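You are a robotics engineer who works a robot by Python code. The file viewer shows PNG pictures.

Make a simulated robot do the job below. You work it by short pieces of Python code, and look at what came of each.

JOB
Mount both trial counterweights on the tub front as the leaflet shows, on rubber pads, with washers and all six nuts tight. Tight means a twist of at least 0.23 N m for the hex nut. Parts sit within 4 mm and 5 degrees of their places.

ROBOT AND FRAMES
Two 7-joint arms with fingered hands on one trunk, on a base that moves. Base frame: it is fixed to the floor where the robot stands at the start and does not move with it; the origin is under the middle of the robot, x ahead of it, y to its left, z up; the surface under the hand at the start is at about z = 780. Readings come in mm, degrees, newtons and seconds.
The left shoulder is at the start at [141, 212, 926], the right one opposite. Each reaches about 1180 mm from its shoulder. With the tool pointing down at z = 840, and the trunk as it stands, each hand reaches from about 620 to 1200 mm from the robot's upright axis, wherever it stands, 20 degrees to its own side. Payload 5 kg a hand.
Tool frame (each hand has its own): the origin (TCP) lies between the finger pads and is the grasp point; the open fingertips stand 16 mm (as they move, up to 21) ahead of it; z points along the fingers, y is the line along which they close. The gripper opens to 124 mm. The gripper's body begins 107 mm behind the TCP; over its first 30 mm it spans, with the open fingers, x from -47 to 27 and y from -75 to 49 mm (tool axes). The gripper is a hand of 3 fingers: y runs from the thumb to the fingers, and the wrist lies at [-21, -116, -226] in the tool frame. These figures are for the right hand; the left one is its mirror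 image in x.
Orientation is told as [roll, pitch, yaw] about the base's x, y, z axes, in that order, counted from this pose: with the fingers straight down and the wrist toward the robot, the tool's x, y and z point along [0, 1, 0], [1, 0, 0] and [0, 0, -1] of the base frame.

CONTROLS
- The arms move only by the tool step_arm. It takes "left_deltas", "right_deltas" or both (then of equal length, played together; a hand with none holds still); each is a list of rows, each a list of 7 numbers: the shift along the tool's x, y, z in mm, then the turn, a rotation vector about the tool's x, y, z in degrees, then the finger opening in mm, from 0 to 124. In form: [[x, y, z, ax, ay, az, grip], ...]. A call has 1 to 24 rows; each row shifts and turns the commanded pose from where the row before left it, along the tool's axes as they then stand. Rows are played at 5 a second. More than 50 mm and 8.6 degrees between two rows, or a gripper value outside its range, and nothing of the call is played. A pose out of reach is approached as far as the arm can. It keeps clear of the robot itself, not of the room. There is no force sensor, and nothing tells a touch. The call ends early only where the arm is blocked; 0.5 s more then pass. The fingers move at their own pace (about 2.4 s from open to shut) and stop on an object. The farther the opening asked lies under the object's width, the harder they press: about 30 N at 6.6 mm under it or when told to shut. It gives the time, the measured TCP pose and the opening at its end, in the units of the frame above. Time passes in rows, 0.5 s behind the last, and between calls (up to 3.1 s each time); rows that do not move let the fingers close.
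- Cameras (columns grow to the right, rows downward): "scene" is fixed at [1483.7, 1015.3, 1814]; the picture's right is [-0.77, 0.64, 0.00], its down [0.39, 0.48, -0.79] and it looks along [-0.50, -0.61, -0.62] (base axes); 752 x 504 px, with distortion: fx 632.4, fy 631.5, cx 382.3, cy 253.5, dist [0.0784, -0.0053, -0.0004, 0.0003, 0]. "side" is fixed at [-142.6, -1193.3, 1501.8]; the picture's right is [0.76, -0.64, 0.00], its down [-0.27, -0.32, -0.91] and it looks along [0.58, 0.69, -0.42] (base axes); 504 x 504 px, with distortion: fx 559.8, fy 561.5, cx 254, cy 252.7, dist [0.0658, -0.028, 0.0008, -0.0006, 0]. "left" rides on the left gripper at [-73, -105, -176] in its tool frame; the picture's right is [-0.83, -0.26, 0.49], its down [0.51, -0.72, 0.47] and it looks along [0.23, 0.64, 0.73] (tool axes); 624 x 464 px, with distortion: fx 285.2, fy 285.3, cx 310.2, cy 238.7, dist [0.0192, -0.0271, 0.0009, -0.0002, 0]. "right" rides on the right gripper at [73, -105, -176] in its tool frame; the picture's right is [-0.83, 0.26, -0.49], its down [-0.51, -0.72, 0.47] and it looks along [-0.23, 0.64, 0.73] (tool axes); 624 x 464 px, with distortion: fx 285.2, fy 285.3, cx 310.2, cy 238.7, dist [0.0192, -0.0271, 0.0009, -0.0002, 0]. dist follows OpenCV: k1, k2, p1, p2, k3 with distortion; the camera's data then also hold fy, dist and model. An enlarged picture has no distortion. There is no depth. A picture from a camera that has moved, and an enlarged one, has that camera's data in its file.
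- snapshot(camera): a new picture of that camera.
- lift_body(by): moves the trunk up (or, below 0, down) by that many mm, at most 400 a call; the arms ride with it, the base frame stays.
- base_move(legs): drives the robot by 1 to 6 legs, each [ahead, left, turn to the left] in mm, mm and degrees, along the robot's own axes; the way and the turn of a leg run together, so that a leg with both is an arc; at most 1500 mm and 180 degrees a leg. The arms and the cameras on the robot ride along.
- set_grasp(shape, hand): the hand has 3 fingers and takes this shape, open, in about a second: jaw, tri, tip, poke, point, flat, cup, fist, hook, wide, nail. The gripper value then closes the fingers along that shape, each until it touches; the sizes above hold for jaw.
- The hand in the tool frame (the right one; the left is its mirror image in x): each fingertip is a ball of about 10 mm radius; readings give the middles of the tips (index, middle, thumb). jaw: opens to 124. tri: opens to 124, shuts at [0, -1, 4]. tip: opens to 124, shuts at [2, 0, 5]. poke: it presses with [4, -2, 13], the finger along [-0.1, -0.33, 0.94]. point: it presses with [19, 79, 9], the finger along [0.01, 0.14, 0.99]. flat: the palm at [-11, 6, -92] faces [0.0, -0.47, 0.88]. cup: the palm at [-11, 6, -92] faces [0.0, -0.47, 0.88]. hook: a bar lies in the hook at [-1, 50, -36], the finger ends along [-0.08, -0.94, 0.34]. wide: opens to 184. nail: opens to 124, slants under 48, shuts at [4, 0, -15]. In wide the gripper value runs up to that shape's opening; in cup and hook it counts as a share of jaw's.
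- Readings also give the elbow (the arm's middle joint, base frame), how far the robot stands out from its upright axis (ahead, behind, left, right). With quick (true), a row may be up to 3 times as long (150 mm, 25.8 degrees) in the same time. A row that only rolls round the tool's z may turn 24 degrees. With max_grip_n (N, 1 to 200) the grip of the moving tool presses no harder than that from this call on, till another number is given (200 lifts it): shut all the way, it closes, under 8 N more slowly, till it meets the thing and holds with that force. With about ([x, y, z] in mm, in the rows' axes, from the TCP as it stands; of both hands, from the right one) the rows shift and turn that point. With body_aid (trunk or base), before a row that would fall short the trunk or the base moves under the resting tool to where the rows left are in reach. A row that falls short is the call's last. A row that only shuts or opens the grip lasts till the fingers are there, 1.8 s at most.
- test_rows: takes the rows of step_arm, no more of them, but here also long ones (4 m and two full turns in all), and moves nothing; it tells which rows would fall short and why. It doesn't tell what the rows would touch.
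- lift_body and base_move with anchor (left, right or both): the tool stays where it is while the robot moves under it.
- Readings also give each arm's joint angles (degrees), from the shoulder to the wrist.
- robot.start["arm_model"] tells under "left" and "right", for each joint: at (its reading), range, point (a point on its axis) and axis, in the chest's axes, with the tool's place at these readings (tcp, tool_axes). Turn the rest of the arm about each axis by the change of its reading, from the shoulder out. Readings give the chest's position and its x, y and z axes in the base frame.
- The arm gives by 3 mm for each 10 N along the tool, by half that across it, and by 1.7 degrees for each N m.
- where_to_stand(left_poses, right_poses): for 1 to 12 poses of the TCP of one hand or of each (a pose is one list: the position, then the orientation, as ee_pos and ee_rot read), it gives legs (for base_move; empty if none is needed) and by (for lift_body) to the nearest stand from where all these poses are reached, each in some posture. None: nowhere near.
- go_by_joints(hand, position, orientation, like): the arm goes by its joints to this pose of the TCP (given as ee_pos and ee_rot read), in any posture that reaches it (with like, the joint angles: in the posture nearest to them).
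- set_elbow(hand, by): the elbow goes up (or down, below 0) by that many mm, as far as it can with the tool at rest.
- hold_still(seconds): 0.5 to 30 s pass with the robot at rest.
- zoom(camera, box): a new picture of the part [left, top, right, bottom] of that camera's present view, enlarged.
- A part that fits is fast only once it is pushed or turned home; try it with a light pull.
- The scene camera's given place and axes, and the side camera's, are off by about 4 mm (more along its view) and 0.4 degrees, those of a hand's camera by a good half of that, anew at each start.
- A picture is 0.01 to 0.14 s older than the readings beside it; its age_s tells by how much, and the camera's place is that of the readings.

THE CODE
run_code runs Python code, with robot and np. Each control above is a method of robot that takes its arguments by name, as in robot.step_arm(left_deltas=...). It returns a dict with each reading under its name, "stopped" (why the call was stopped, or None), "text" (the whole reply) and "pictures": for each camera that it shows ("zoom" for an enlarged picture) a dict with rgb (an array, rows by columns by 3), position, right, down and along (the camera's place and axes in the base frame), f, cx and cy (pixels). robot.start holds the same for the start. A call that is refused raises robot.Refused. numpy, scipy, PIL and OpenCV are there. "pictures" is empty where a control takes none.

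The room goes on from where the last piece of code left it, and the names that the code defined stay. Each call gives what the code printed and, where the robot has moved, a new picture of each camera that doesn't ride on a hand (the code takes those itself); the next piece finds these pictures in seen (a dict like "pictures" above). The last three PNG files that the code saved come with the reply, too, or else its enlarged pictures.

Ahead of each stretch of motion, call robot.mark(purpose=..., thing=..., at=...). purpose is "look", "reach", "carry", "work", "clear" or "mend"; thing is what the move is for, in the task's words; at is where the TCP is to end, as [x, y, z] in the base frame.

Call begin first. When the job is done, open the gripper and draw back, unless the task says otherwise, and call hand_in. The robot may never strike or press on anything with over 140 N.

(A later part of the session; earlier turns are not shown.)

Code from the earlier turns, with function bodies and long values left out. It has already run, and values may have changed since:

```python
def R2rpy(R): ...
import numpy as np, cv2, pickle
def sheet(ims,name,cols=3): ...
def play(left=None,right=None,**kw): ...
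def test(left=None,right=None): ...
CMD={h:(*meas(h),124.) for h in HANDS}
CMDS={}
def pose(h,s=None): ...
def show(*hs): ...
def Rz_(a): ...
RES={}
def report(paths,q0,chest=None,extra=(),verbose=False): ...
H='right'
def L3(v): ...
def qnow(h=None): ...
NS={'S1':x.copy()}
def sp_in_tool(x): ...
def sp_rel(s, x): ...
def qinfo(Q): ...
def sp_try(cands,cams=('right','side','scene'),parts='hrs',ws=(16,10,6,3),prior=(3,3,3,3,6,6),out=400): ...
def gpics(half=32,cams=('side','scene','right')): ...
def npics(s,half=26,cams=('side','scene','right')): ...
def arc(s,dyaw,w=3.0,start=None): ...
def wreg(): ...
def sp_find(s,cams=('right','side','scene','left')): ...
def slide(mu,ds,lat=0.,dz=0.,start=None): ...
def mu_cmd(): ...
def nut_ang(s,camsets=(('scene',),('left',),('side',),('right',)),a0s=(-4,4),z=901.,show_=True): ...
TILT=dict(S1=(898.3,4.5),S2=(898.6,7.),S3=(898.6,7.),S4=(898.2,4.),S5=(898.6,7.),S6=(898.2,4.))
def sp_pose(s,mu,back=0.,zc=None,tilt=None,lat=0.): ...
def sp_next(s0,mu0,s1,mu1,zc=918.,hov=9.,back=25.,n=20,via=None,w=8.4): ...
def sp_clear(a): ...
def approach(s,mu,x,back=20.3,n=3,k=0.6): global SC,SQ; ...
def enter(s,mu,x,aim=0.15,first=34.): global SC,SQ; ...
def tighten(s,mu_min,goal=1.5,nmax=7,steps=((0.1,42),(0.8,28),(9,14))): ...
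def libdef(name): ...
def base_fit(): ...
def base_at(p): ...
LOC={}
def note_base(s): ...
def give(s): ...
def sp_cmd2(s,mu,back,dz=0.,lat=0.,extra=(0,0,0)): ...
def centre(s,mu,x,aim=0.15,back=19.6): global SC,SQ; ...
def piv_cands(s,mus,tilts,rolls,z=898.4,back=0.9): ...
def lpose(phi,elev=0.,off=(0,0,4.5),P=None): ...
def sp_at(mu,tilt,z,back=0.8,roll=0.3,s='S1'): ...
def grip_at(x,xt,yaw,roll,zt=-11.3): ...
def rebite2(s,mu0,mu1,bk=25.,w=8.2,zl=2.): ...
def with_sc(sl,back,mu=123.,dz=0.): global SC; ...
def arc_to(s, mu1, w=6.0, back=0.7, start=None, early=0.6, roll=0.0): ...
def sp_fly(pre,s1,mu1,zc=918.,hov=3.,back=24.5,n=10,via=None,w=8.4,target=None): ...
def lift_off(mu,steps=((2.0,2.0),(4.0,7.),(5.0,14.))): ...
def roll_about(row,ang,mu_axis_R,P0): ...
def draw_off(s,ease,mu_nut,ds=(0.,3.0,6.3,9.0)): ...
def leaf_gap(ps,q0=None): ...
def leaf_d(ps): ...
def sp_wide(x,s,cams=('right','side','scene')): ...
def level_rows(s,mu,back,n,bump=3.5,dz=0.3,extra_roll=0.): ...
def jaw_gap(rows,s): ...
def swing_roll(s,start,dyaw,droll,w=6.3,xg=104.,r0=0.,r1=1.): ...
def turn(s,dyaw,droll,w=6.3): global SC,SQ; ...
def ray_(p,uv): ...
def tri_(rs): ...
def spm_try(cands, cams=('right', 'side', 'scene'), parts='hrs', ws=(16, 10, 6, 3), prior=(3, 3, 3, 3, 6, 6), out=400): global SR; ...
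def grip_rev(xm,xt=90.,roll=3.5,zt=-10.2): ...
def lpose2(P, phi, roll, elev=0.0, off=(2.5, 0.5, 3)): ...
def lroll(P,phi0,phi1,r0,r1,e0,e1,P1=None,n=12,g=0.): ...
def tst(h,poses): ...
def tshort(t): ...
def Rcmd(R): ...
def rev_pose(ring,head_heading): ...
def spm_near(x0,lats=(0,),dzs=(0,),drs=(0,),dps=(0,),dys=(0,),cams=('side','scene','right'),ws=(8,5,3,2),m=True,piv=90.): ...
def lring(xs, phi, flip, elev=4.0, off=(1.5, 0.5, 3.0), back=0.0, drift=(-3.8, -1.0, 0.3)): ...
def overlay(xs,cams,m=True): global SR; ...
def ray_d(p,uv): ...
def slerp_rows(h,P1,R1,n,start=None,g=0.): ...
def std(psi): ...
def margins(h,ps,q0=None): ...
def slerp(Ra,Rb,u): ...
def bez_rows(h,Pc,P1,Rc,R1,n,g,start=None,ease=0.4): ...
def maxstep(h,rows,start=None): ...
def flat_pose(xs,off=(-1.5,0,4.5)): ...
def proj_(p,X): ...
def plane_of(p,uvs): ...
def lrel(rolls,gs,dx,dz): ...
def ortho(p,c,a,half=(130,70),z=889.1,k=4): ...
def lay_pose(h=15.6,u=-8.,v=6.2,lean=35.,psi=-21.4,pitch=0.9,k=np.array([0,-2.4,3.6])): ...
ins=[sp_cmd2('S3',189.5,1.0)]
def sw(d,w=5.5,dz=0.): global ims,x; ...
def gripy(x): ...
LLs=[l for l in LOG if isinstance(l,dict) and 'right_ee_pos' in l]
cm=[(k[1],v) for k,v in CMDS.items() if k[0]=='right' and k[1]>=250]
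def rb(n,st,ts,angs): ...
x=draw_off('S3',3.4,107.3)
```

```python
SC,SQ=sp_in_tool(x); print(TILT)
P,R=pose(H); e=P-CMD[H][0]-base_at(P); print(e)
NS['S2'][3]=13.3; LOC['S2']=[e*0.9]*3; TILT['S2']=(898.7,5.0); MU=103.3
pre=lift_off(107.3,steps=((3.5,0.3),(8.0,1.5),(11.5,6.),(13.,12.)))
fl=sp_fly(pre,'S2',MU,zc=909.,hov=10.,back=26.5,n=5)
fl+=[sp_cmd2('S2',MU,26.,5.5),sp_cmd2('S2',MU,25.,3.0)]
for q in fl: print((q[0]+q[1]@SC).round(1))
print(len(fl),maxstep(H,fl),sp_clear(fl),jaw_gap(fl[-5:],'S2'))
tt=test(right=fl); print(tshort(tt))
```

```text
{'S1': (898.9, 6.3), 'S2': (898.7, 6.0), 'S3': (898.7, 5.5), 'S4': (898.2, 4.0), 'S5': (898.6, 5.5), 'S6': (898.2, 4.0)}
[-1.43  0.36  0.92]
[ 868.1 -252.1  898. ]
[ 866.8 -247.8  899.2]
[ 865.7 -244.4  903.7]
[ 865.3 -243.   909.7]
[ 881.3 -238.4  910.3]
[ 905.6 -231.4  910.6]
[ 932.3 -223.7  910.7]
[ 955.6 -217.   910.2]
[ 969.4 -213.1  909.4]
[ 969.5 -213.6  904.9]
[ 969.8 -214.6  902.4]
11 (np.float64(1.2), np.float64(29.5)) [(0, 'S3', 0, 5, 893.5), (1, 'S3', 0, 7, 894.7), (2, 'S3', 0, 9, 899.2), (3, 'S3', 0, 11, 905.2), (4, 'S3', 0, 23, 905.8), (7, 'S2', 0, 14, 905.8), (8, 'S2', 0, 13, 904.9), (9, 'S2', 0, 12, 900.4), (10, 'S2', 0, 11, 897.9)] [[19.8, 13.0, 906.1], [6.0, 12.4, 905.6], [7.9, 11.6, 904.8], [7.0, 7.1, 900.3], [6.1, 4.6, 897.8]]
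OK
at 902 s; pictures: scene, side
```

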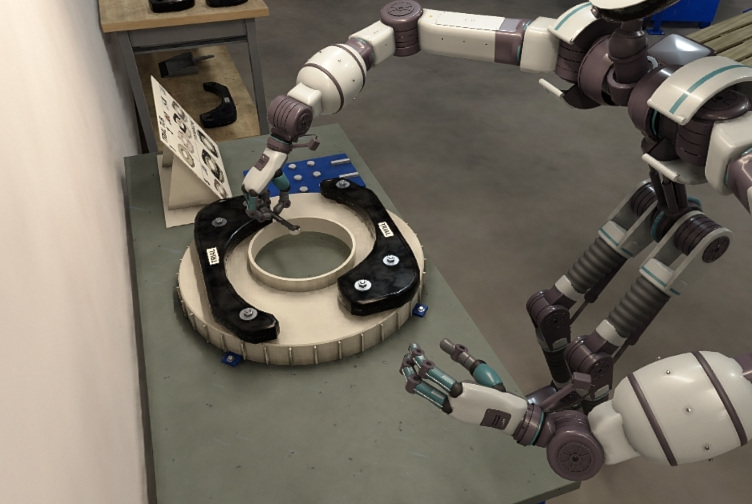

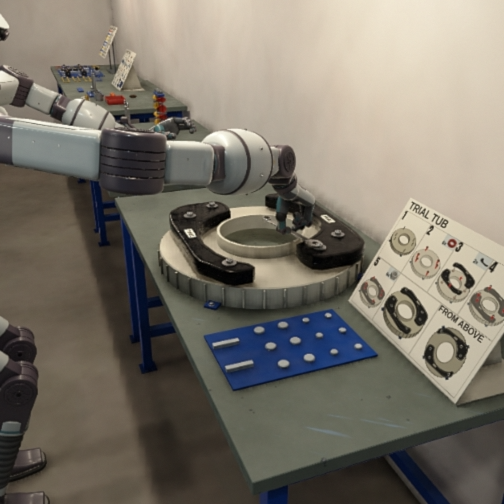

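```python
pre=lift_off(107.3,steps=((3.5,0.3),(8.0,1.5),(12,6.5),(15.,14.)))
fl=sp_fly(pre,'S2',MU,zc=912.,hov=11.,back=29,n=5)
fl+=[sp_cmd2('S2',MU,27.5,6.5),sp_cmd2('S2',MU,25.5,4.0)]
print(tshort(test(right=fl)))
robot.mark(purpose='carry',thing='spanner',at=L3(fl[-1][0]))
r=play(right=fl,max_grip_n=12); show(H)
x,ims=sp_find('S2',cams=('right','side','scene'))
sheet(ims[:1]+ims[3:4]+ims[6:7]+gpics(),'b.png'); print('give',np.round(give('S2'),2),gripy(x))
```

```text
OK
right p [ 972.1 -127.5  901.2] rpy [ 4.   4.4 -6.4] dp [-0.74  1.21 -0.3 ] dr [-0.07  0.13  0.12] g 7.0 tips [[5.7, 13.2, -13.4], [-13.4, -4.1, -64.1], [3.3, -16.6, -16.3]] q [116, 37, -100, 70, 82, -48, 27] elb [441.0, -225.0, 1215.0]
stop 352 t 905.0 chest [196.7, 359.7, 1241.1] base [142.7, 379.4, -18.7]
spanner [ 967.94 -212.77  903.65   87.11    4.59    0.89] 360 402 world pitch 4.5 roll 1.1 in tool [-84.76   5.09  -8.71] yaw/pitch/roll [-3.74 -0.31 -3.03] tips [[89.8, -14.2, 3.5], [72.1, 1.6, 55.2], [89.3, 15.5, 7.9]]
spanner [ 967.93 -212.8   903.67   87.09    4.58    0.87] 372 401 world pitch 4.5 roll 1.1 in tool [-84.78   5.08  -8.72] yaw/pitch/roll [-3.73 -0.3  -3.04] tips [[89.8, -14.2, 3.4], [72.1, 1.6, 55.2], [89.3, 15.5, 7.9]]
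S2 {'mu': 102.4, 'back': 25.56, 'lat': 1.9, 'z': 903.43, 'tilt': 4.66, 'roll': -0.13}
give [ 0.21 -0.33  0.21] [ 3.95 -1.9  -9.13]
at 905 s; pictures: scene, side, b.png
```

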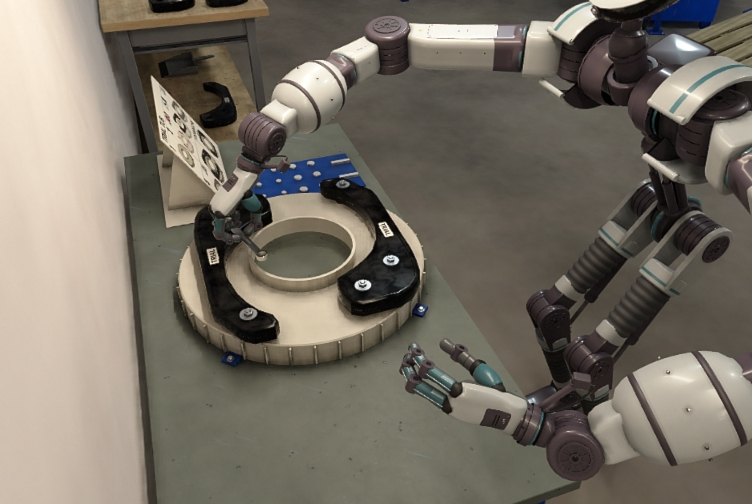

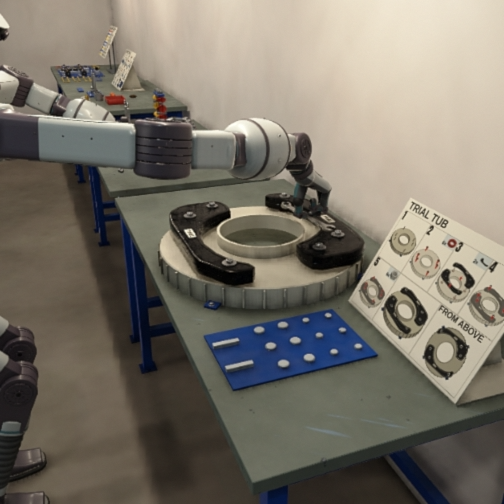

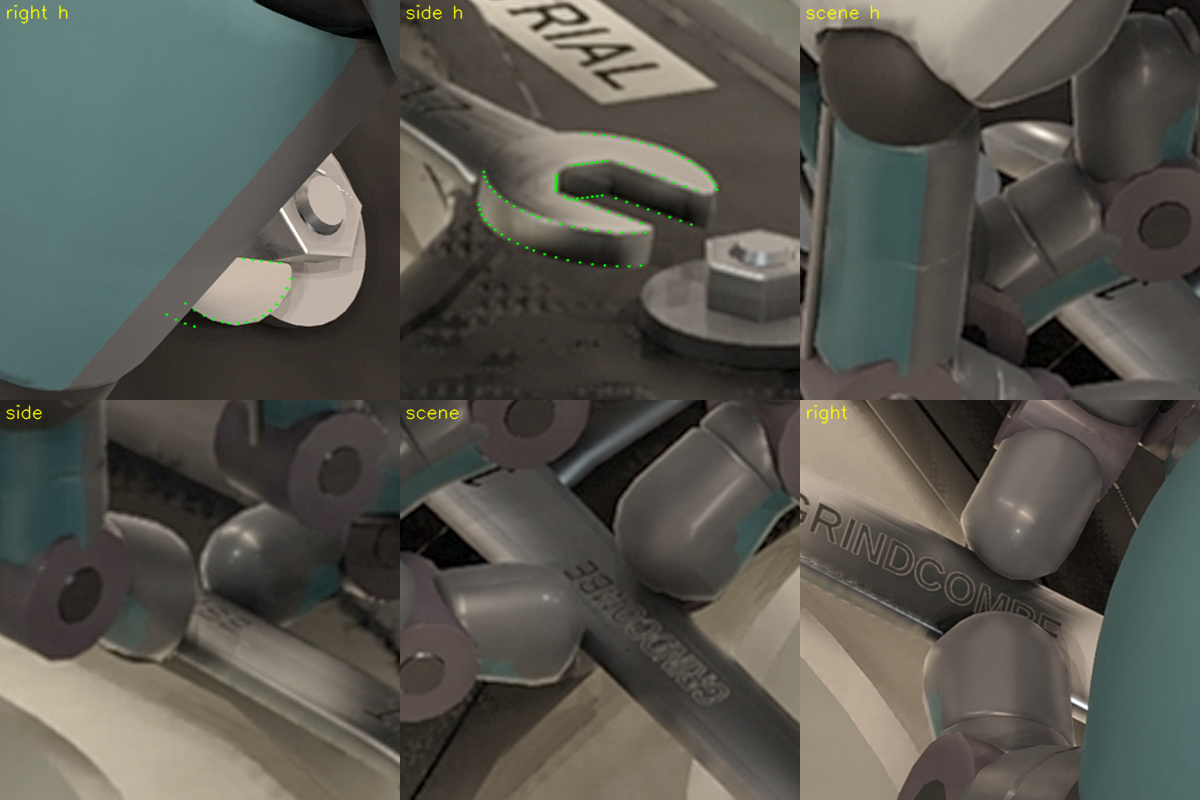

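```python
SC,SQ=sp_in_tool(x); note_base('S2')
o=nut_ang('S2',camsets=(('right',),('side',),('right','side')))
MU=103.3
b=level_rows('S2',MU,20.4,3,bump=0.,dz=0.0)
print(jaw_gap(b,'S2'))
robot.mark(purpose='reach',thing='hex nut',at=L3(b[-1][0]))
r=play(right=b); show(H)
x,ims=sp_find('S2',cams=('right','side','scene'))
sheet(ims[:1]+ims[3:4]+o[:1]+npics('S2',half=22,cams=('side','right')),'b.png'); print('give',np.round(give('S2'),2),gripy(x))
```

```text
(('right',), [976.2, -239.81, 901.04, 13.35, -0.09, -0.07], array([-110.78,   16.46,   -8.76]))
(('right',), [976.19, -239.79, 901.04, 13.42, -0.09, -0.07], array([-110.75,   16.45,   -8.76]))
(('side',), [975.75, -240.4, 901.0, 11.18, 0.04, -2.85], array([-111.41,   16.09,   -8.73]))
(('side',), [975.73, -240.4, 900.99, 12.52, 0.04, -2.89], array([-111.42,   16.06,   -8.73]))
(('right', 'side'), [976.19, -240.1, 900.85, 12.86, 0.01, -2.3], array([-111.08,   16.49,   -8.6 ]))
(('right', 'side'), [976.2, -240.08, 900.86, 13.04, 0.01, -2.19], array([-111.06,   16.5 ,   -8.6 ]))
[[5.2, 5.4, 898.6], [3.6, 3.4, 896.6], [2.7, 1.3, 894.5]]
right p [ 973.7 -132.9  898.1] rpy [ 4.2  4.8 -5.4] dp [-0.26  0.75  0.69] dr [-0.06  0.27  0.14] g 7.0 tips [[5.7, 13.2, -13.4], [-13.4, -4.1, -64.1], [3.3, -16.6, -16.3]] q [116, 37, -100, 69, 84, -48, 24] elb [441.0, -222.0, 1212.0]
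stop 353 t 905.9 chest [196.8, 359.7, 1241.1] base [142.7, 379.4, -18.7]
spanner [ 970.82 -217.99  899.87   87.92    4.92    1.07] 355 392 world pitch 4.9 roll 1.2 in tool [-84.56   5.08  -8.45] yaw/pitch/roll [-3.71 -0.37 -3.27] tips [[89.6, -14.2, 3.6], [72.0, 1.4, 55.4], [89.1, 15.5, 8.2]]
spanner [ 970.79 -218.01  899.95   87.93    4.9     1.34] 355 393 world pitch 4.8 roll 1.5 in tool [-84.58   5.05  -8.52] yaw/pitch/roll [-3.69 -0.34 -3.  ] tips [[89.6, -14.2, 3.6], [71.9, 1.6, 55.3], [89.1, 15.5, 8.1]]
S2 {'mu': 103.22, 'back': 19.86, 'lat': -0.1, 'z': 899.68, 'tilt': 5.07, 'roll': 0.18}
give [-0.29 -0.74  1.15] [ 4.16 -1.88 -8.99]
at 906 s; pictures: scene, side, b.png
```

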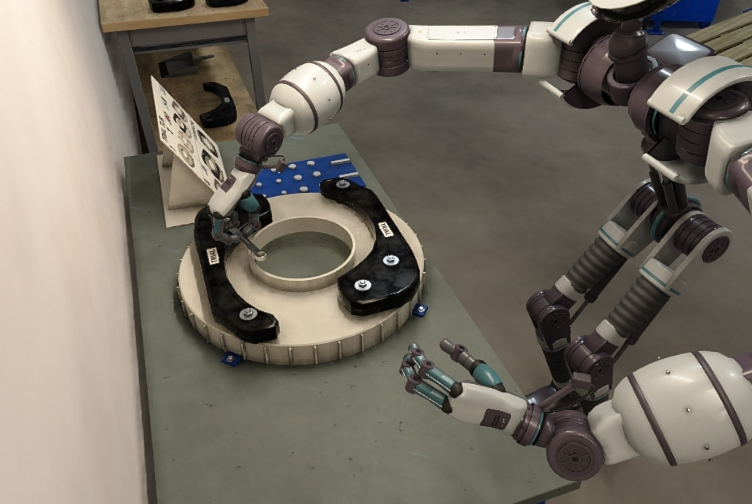

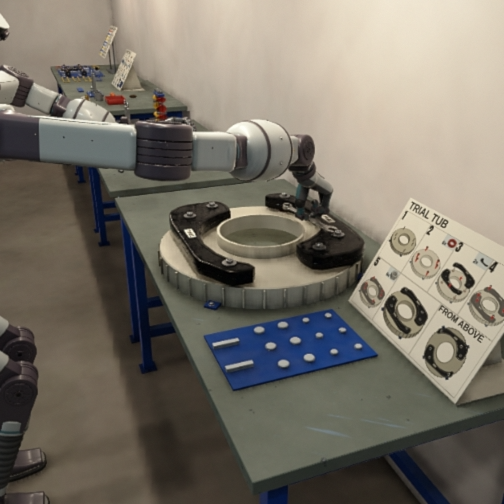

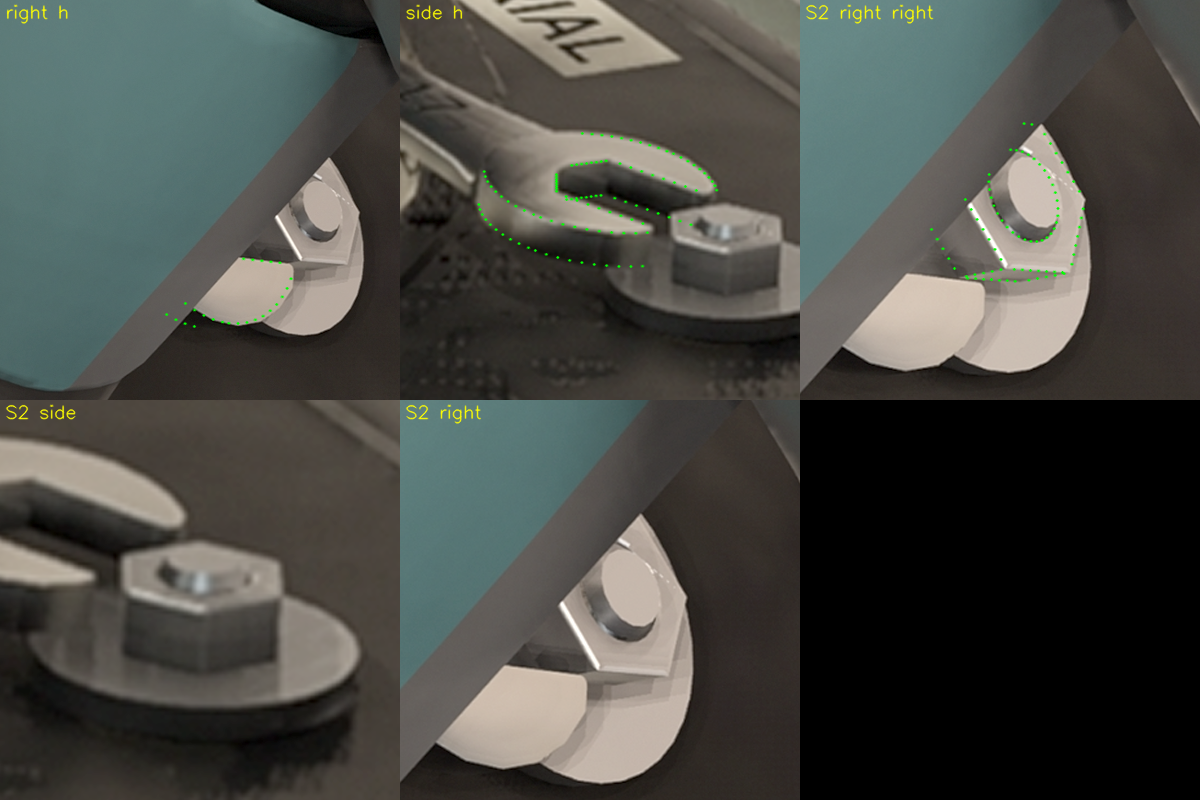

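```python
SC,SQ=sp_in_tool(x); note_base('S2')
b=slide(103.2,(1.2,3.5,5.8,7.4),lat=-0.05,dz=-0.7)
robot.mark(purpose='reach',thing='hex nut',at=L3(b[-1][0]))
r=play(right=b); show(H)
x,ims=sp_find('S2',cams=('right','side','scene'))
sheet(ims[:1]+ims[3:4]+npics('S2',half=22,cams=('side',)),'b.png'); print('give',np.round(give('S2'),2),gripy(x),mu_cmd())
```

```text
right p [ 974.8 -140.7  896.6] rpy [ 4.1  4.8 -5.5] dp [-0.8   0.14 -0.12] dr [-0.13  0.24  0.13] g 7.0 tips [[5.7, 13.2, -13.4], [-13.4, -4.1, -64.1], [2.5, -16.8, -16.1]] q [116, 37, -99, 68, 84, -48, 22] elb [441.0, -221.0, 1211.0]
stop 354 t 907.2 chest [196.8, 359.8, 1241.1] base [142.7, 379.4, -18.7]
spanner [ 972.63 -225.66  898.8    88.47    4.77    1.36] 331 400 world pitch 4.7 roll 1.5 in tool [-84.33   5.68  -8.82] yaw/pitch/roll [-4.24 -0.26 -2.96] tips [[89.2, -14.4, 3.4], [71.7, 1.6, 55.1], [88.3, 15.6, 7.7]]
spanner [ 972.55 -225.66  898.87   88.44    4.75    1.35] 344 399 world pitch 4.7 roll 1.5 in tool [-84.34   5.59  -8.88] yaw/pitch/roll [-4.21 -0.23 -2.97] tips [[89.3, -14.4, 3.4], [71.7, 1.6, 55.1], [88.3, 15.6, 7.7]]
S2 {'mu': 103.73, 'back': 12.0, 'lat': -0.2, 'z': 898.61, 'tilt': 4.93, 'roll': 0.18}
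give [ 0.32 -1.22  0.15] [ 4.33 -2.14 -9.18] 103.10160597985328
at 907 s; pictures: scene, side, b.png
```

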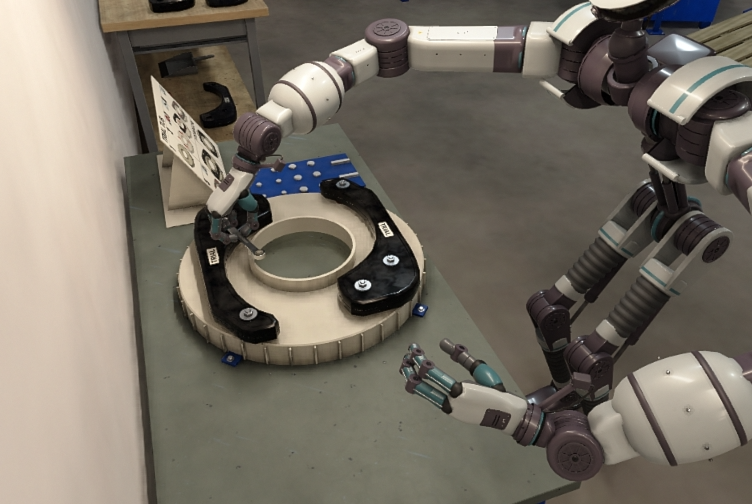

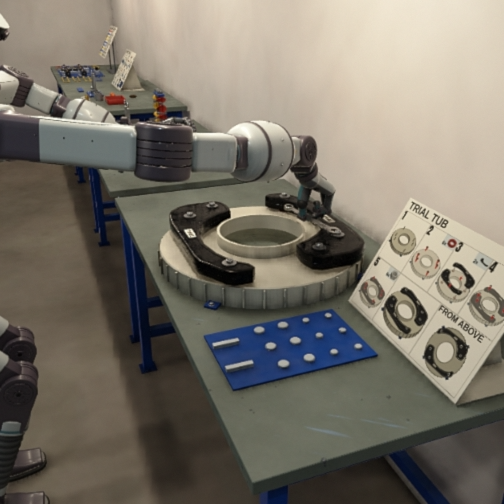

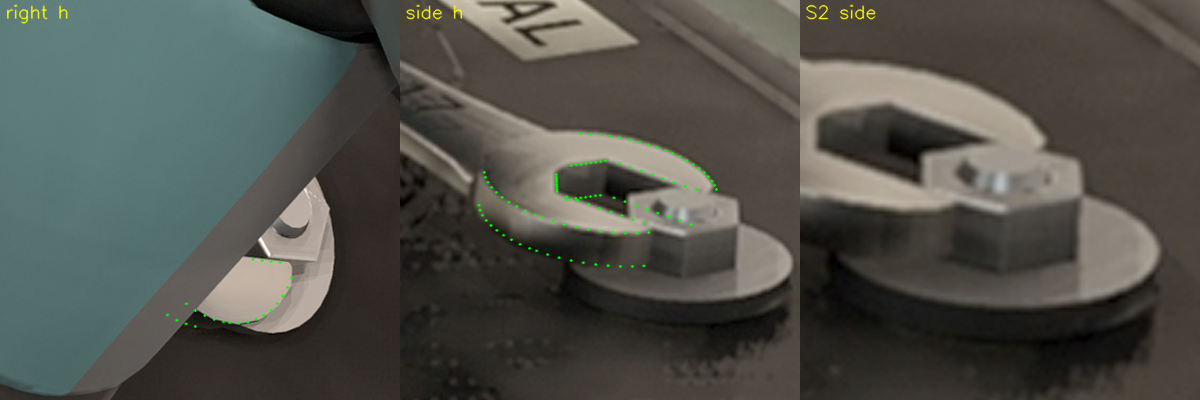

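```python
note_base('S2')
b=slide(103.3,(2.5,6.0,9.0,10.8),lat=0.1,dz=0.)
b+=arc('S2',-19,w=5.0,start=b[-1])
print(tshort(test(right=b)))
robot.mark(purpose='work',thing='hex nut',at=L3(b[-1][0]))
r=play(right=b,max_grip_n=15); show(H)
x,ims=sp_find('S2',cams=('right','side','scene')); rl=sp_rel('S2',x)
print('give',np.round(give('S2'),2),'mu cmd %.2f lag %.2f'%(mu_cmd(),(rl['mu']-mu_cmd()+180)%360-180),gripy(x))
sheet(ims[:1]+ims[3:4]+ims[6:7]+gpics(),'b.png')
```

```text
OK
right p [1004.6 -155.1  896.9] rpy [  4.3   4.7 -24.3] dp [-2.28  1.88  0.17] dr [0.07 0.16 0.3 ] g 7.1 tips [[5.4, 12.2, -14.4], [-13.0, -3.9, -63.3], [1.8, -19.3, -16.5]] q [118, 33, -104, 63, 76, -50, 46] elb [470.0, -198.0, 1219.0]
stop 355 t 909.3 chest [196.8, 360.3, 1240.6] base [142.7, 379.4, -18.7]
spanner [ 976.89 -235.82  900.62   72.68    7.49    9.61] 219 347 world pitch 4.3 roll 11.4 in tool [-84.41   7.62 -10.74] yaw/pitch/roll [-6.85  0.57  7.11] tips [[88.6, -14.6, 6.4], [71.8, 9.6, 52.5], [88.7, 17.2, 4.5]]
spanner [ 977.16 -235.7   898.47   72.62    6.36    3.45] 245 364 world pitch 5.0 roll 5.2 in tool [-84.34   7.99  -8.61] yaw/pitch/roll [-7.04 -0.2   1.04] tips [[88.6, -15.1, 5.8], [72.5, 4.0, 54.4], [88.9, 16.7, 7.3]]
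S2 {'mu': 87.72, 'back': 1.67, 'lat': -1.05, 'z': 898.15, 'tilt': 6.23, 'roll': 3.67}
give [1.88 0.02 0.46] mu cmd 84.10 lag 3.62 [ 3.84 -4.11 -8.94]
at 909 s; pictures: scene, side, b.png
```

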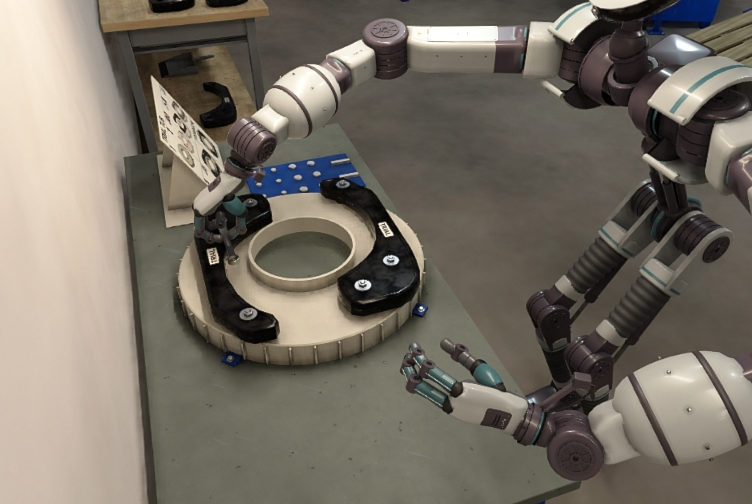

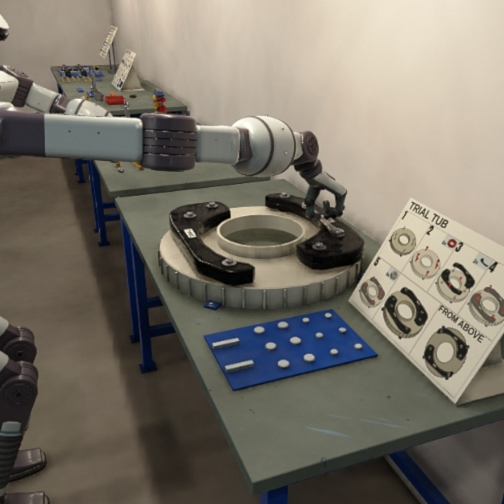

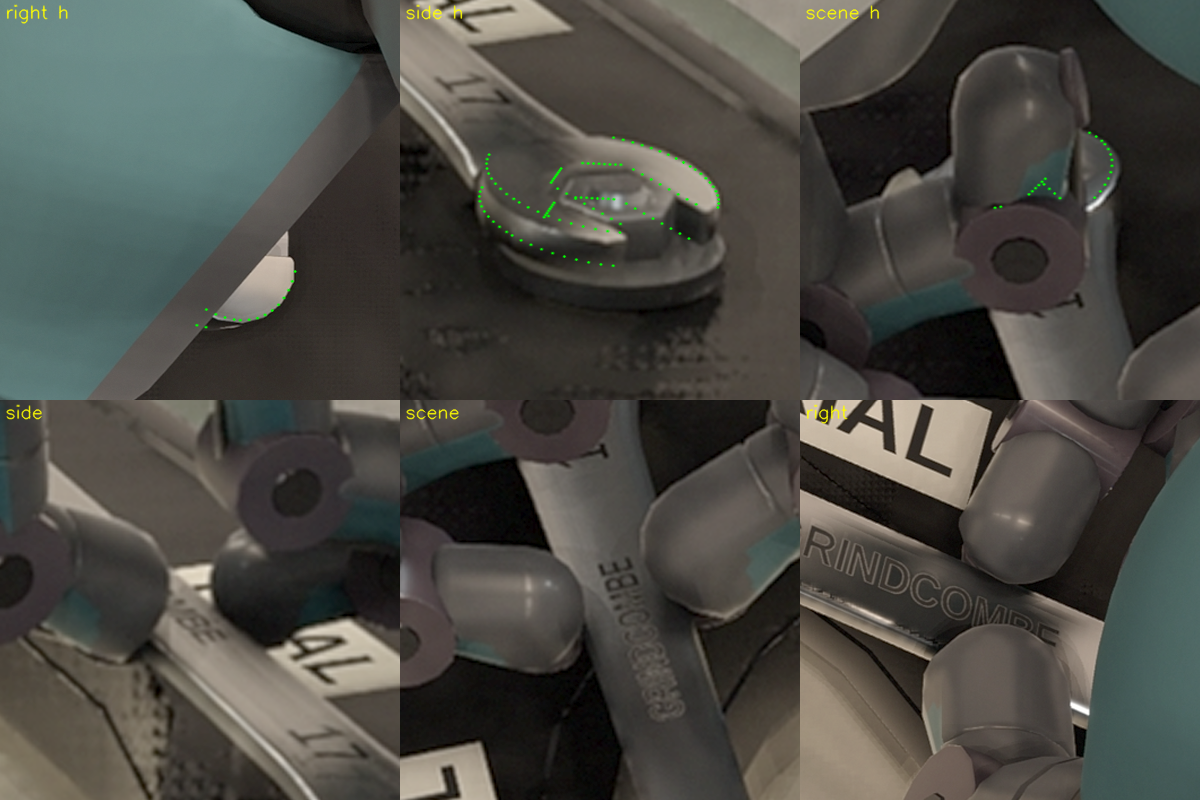

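```python
c=[sp_at(m_,5.0,898.3,back=b_,roll=r_,s='S2') for m_ in (86.5,87.5) for b_ in (1.,2.5) for r_ in (-2,0,2)]
x,ims=sp_try(c,cams=('right','side','scene'),ws=(5,3,2),prior=(2,2,1,2,2,2))
print(sp_rel('S2',x),gripy(x),mu_cmd()); sheet(ims,'b.png')
```

```text
spanner [ 976.65 -235.79  897.74   72.3     5.31   -0.59] 304 374 world pitch 5.2 roll 1.1 in tool [-84.69   7.63  -7.87] yaw/pitch/roll [-6.91 -0.41 -3.06] tips [[88.9, -15.7, 5.0], [73.0, -0.2, 55.0], [89.2, 15.9, 8.9]]
{'mu': np.float64(87.61), 'back': np.float64(1.56), 'lat': np.float64(-0.54), 'z': np.float64(897.46), 'tilt': np.float64(5.33), 'roll': np.float64(-0.36)} [ 3.52 -4.27 -8.44] 84.10160597985329
at 909 s; pictures: b.png
```

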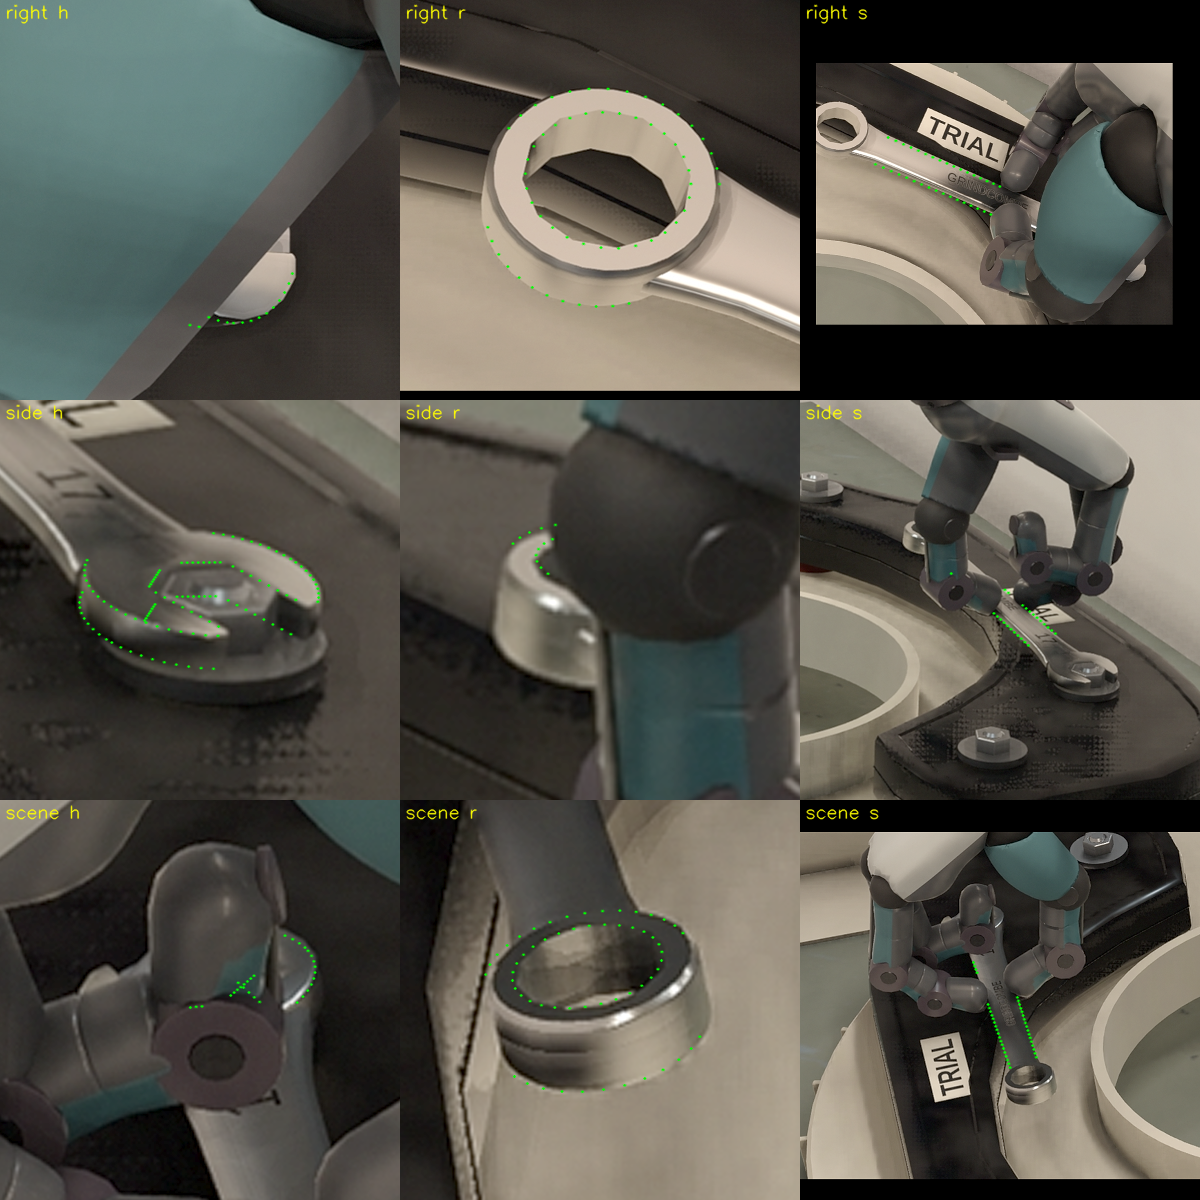

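```python
x=draw_off('S2',4.2,89.3)
if x is not None: print(gripy(x))
```

```text
right p [1000.2 -144.1  896.8] rpy [  4.2   4.6 -20.2] dp [-0.62  1.85  0.1 ] dr [-0.04  0.06  0.21] g 7.2 tips [[6.0, 12.6, -15.0], [-13.0, -3.9, -63.3], [2.4, -17.1, -15.4]] q [117, 34, -103, 65, 77, -50, 42] elb [466.0, -204.0, 1219.0]
stop 356 t 910.8 chest [198.2, 360.1, 1240.5] base [142.7, 379.4, -18.7]
spanner [ 976.52 -226.58  899.11   73.96    4.86   -0.14] 285 375 world pitch 4.7 roll 1.2 in tool [-85.16   6.06  -9.11] yaw/pitch/roll [-4.44 -0.13 -3.03] tips [[90.4, -13.9, 4.9], [72.8, 1.5, 54.2], [89.1, 16.0, 6.9]]
spanner [ 976.4  -226.65  899.18   73.89    4.81   -0.09] 294 366 world pitch 4.6 roll 1.3 in tool [-85.25   5.97  -9.18] yaw/pitch/roll [-4.36 -0.08 -3.  ] tips [[90.5, -13.8, 5.0], [72.9, 1.5, 54.2], [89.2, 16.0, 6.9]]
S2 {'mu': 89.19, 'back': 10.67, 'lat': -0.29, 'z': 898.92, 'tilt': 4.81, 'roll': -0.02}
give [0.22 0.55 0.39] mu cmd 88.3
[ 3.4  -1.99 -9.24]
at 911 s; pictures: scene, side, b.png
```

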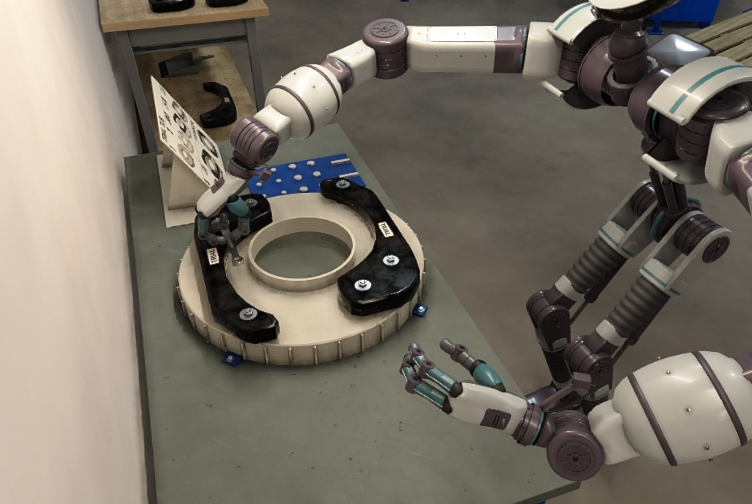

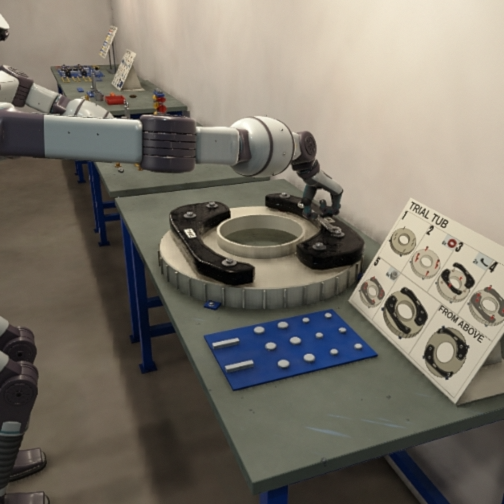

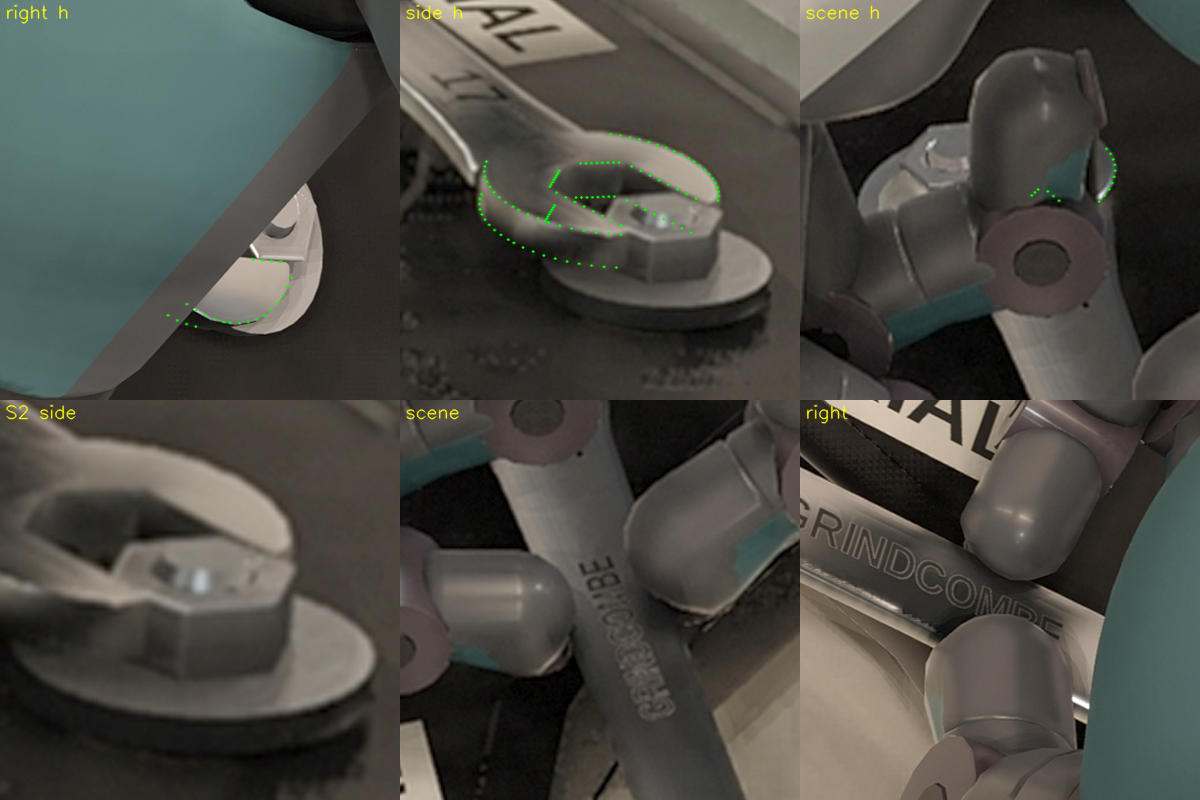

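```python
SC,SQ=sp_in_tool(x); SC=SC+np.array([0,-0.8,0]); SQ=SQ@Rz_(0.) 
c_,Q_=sp_in_tool(x); k_=np.array([89,1.2,0]); T_=c_+Q_@k_; SQ=Q_@Rz_(-0.6); SC=T_-SQ@k_; print(SC,qinfo(SQ))
print(LOC['S4']); LOC['S4']=LOC['S4'][-2:]; TILT['S4']=(898.5,4.8); MU=102.0
pre=lift_off(89.3,steps=((3.5,0.3),(8.0,1.5),(12,6.5),(17.,14.)))
fl=sp_fly(pre,'S4',MU,zc=915.,hov=12.,back=29,n=15,via=np.array([900,130.]))
fl+=[sp_cmd2('S4',MU,27.5,7.),sp_cmd2('S4',MU,25.5,4.0)]
for q in fl[3:]: print((q[0]+q[1]@SC).round(1),end=' ')
print(len(fl),maxstep(H,fl),sp_clear(fl),jaw_gap(fl[-5:],'S4'))
ins=[sp_cmd2('S4',MU,1.0)]; s2=arc('S4',-35,w=6,start=ins[-1])
tt=test(right=fl); print(tshort(tt), margins(H,fl+ins+s2))
print(report({'left':[CMD['left']]*len(fl+ins+s2),'right':fl+ins+s2},{'left':qnow('left'),'right':qnow('right')}))
```

```text
[-85.33   5.04  -9.13] [-3.76 -0.11 -3.  ]
Traceback (most recent call last):
  File "code486", line 3, in <module>
    print(LOC['S4']); LOC['S4']=LOC['S4'][-2:]; TILT['S4']=(898.5,4.8); MU=102.0
          ~~~^^^^^^
KeyError: 'S4'
at 911 s; pictures: none, as the robot has not moved
```

```python
LOC['S4']=[np.array([-0.5,0.,0.2])]; TILT['S4']=(898.5,4.8); MU=102.0
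pre=lift_off(89.3,steps=((3.5,0.3),(8.0,1.5),(12,6.5),(17.,14.)))
fl=sp_fly(pre,'S4',MU,zc=915.,hov=12.,back=29,n=15,via=np.array([900,130.]))
fl+=[sp_cmd2('S4',MU,27.5,7.),sp_cmd2('S4',MU,25.5,4.0)]
for q in fl[3:]: print((q[0]+q[1]@SC).round(1),end=' ')
print(len(fl),maxstep(H,fl),sp_clear(fl),jaw_gap(fl[-5:],'S4'))
ins=[sp_cmd2('S4',MU,1.0)]; s2=arc('S4',-35,w=6,start=ins[-1])
tt=test(right=fl); print(tshort(tt), margins(H,fl+ins+s2))
print(report({'left':[CMD['left']]*len(fl+ins+s2),'right':fl+ins+s2},{'left':qnow('left'),'right':qnow('right')}))
```

```text
[ 976.  -211.2  913. ] [ 971.5 -198.2  916. ] [ 963.7 -176.4  917.3] [ 952.6 -147.7  917.3] [ 938.3 -114.   917.3] [921.2 -77.1 917.3] [901.7 -38.9 917.3] [880.3  -0.9 917.3] [857.6  35.5 917.3] [834.4  69.1 917.3] [811.6  99.1 917.3] [790.2 124.8 917.3] [771.2 146.  917.3] [755.7 162.3 917. ] [744.2 173.5 914.9] [737.9 179.3 911.6] [738.2 177.9 906.6] [738.6 175.9 903.6] 21 (np.float64(1.0), np.float64(44.6)) [(0, 'S2', 0, 4, 894.9), (1, 'S2', 0, 6, 896.1), (2, 'S2', 0, 9, 901.1), (3, 'S2', 0, 14, 908.6), (18, 'S4', 0, 16, 907.2), (19, 'S4', 0, 15, 902.2), (20, 'S4', 0, 13, 899.2)] [[10.5, 18.5, 911.7], [8.4, 16.4, 909.6], [10.6, 13.0, 906.2], [8.7, 8.0, 901.2], [6.9, 5.0, 898.2]]
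OK (np.float64(21.97226193638936), 4, np.float64(5.282576888171818), np.float64(8.317714258867091e-10), array([ 118.12,   23.14, -103.2 ,  112.41,   53.87,  -88.45,  118.31]))
 | left margin 38 (j5) room 139 dq 0.4 err 0.0 end [105, 77, -107, 93, -126, -48, -75] | right margin 21 (j4) room 165 dq 5.3 err 0.0 end [118, 23, -103, 112, 54, -88, 118] | gap 303
at 911 s; pictures: scene, side
```

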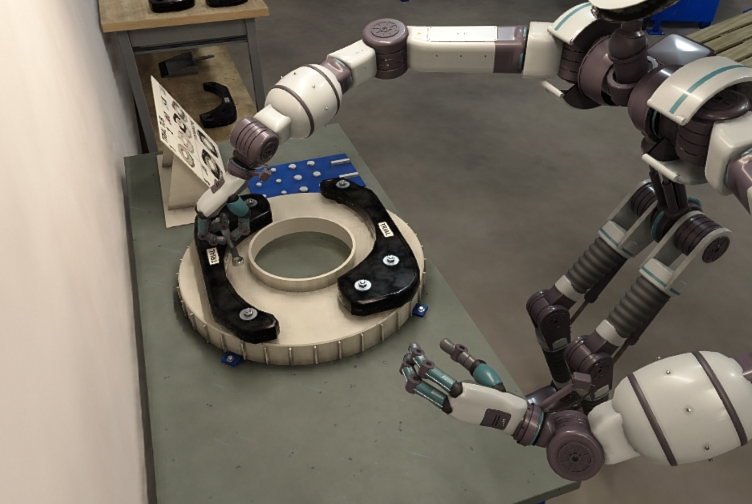

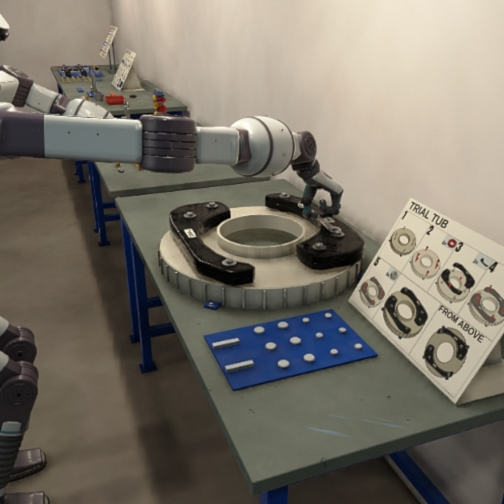

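```python
robot.mark(purpose='carry',thing='spanner',at=L3(fl[-1][0]))
r=play(right=fl,max_grip_n=12); show(H)
x,ims=sp_find('S4',cams=('right','side','scene'))
o=nut_ang('S4',camsets=(('right',),('scene',),('side',),('right','side','scene')))
sheet(ims[:1]+ims[3:4]+ims[6:7]+o[:3],'b.png'); print('give',np.round(give('S4'),2),gripy(x))
```

```text
right p [743.1 262.6 901.9] rpy [ 4.   4.7 -7. ] dp [-0.67  0.94  0.63] dr [-0.23  0.27 -0.01] g 7.2 tips [[6.0, 12.6, -15.0], [-13.0, -3.9, -63.3], [2.5, -17.5, -16.5]] q [121, 27, -107, 122, 51, -71, 94] elb [500.0, -166.0, 1249.0]
stop 357 t 915.2 chest [198.2, 359.9, 1240.8] base [142.7, 379.3, -18.7]
spanner [737.32 173.69 904.11  86.72   4.99   0.7 ] 220 342 world pitch 4.9 roll 1.0 in tool [-88.58   4.82  -8.87] yaw/pitch/roll [-4.02 -0.59 -3.37] tips [[93.9, -14.7, 4.3], [76.6, 0.2, 53.8], [92.5, 15.5, 7.6]]
spanner [738.36 173.03 903.2   87.2    5.22   1.72] 295 376 world pitch 5.1 roll 2.0 in tool [-89.17   6.01  -8.09] yaw/pitch/roll [-4.47 -0.75 -2.34] tips [[94.4, -14.2, 5.1], [77.4, 1.7, 54.3], [93.3, 16.0, 7.9]]
S4 {'mu': 102.48, 'back': 22.02, 'lat': 0.05, 'z': 902.91, 'tilt': 5.47, 'roll': 0.54}
(('right',), [744.9, 149.16, 901.01, 9.73, -1.57, -1.61], array([-112.1 ,   15.54,   -8.28]))
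(('right',), [744.8, 149.07, 901.04, 14.65, -0.03, -3.85], array([-112.21,   15.46,   -8.31]))
(('scene',), [744.03, 149.18, 900.96, 9.92, 0.01, -0.01], array([-112.2 ,   14.68,   -8.18]))
(('scene',), [744.11, 149.22, 900.96, 10.04, 0.01, -0.01], array([-112.15,   14.76,   -8.18]))
(('side',), [743.49, 148.21, 900.91, 12.49, 2.56, -1.57], array([-113.23,   14.27,   -8.17]))
(('side',), [743.5, 148.21, 900.91, 12.18, 2.67, -1.56], array([-113.23,   14.28,   -8.17]))
(('right', 'side', 'scene'), [744.23, 148.79, 900.77, 13.18, 2.12, -2.73], array([-112.58,   14.95,   -8.04]))
(('right', 'side', 'scene'), [744.45, 148.89, 900.91, 14.32, 1.25, -4.45], array([-112.44,   15.14,   -8.18]))
give [-0.33  0.33  1.56] [-0.54 -2.12 -9.2 ]
at 915 s; pictures: scene, side, b.png
```

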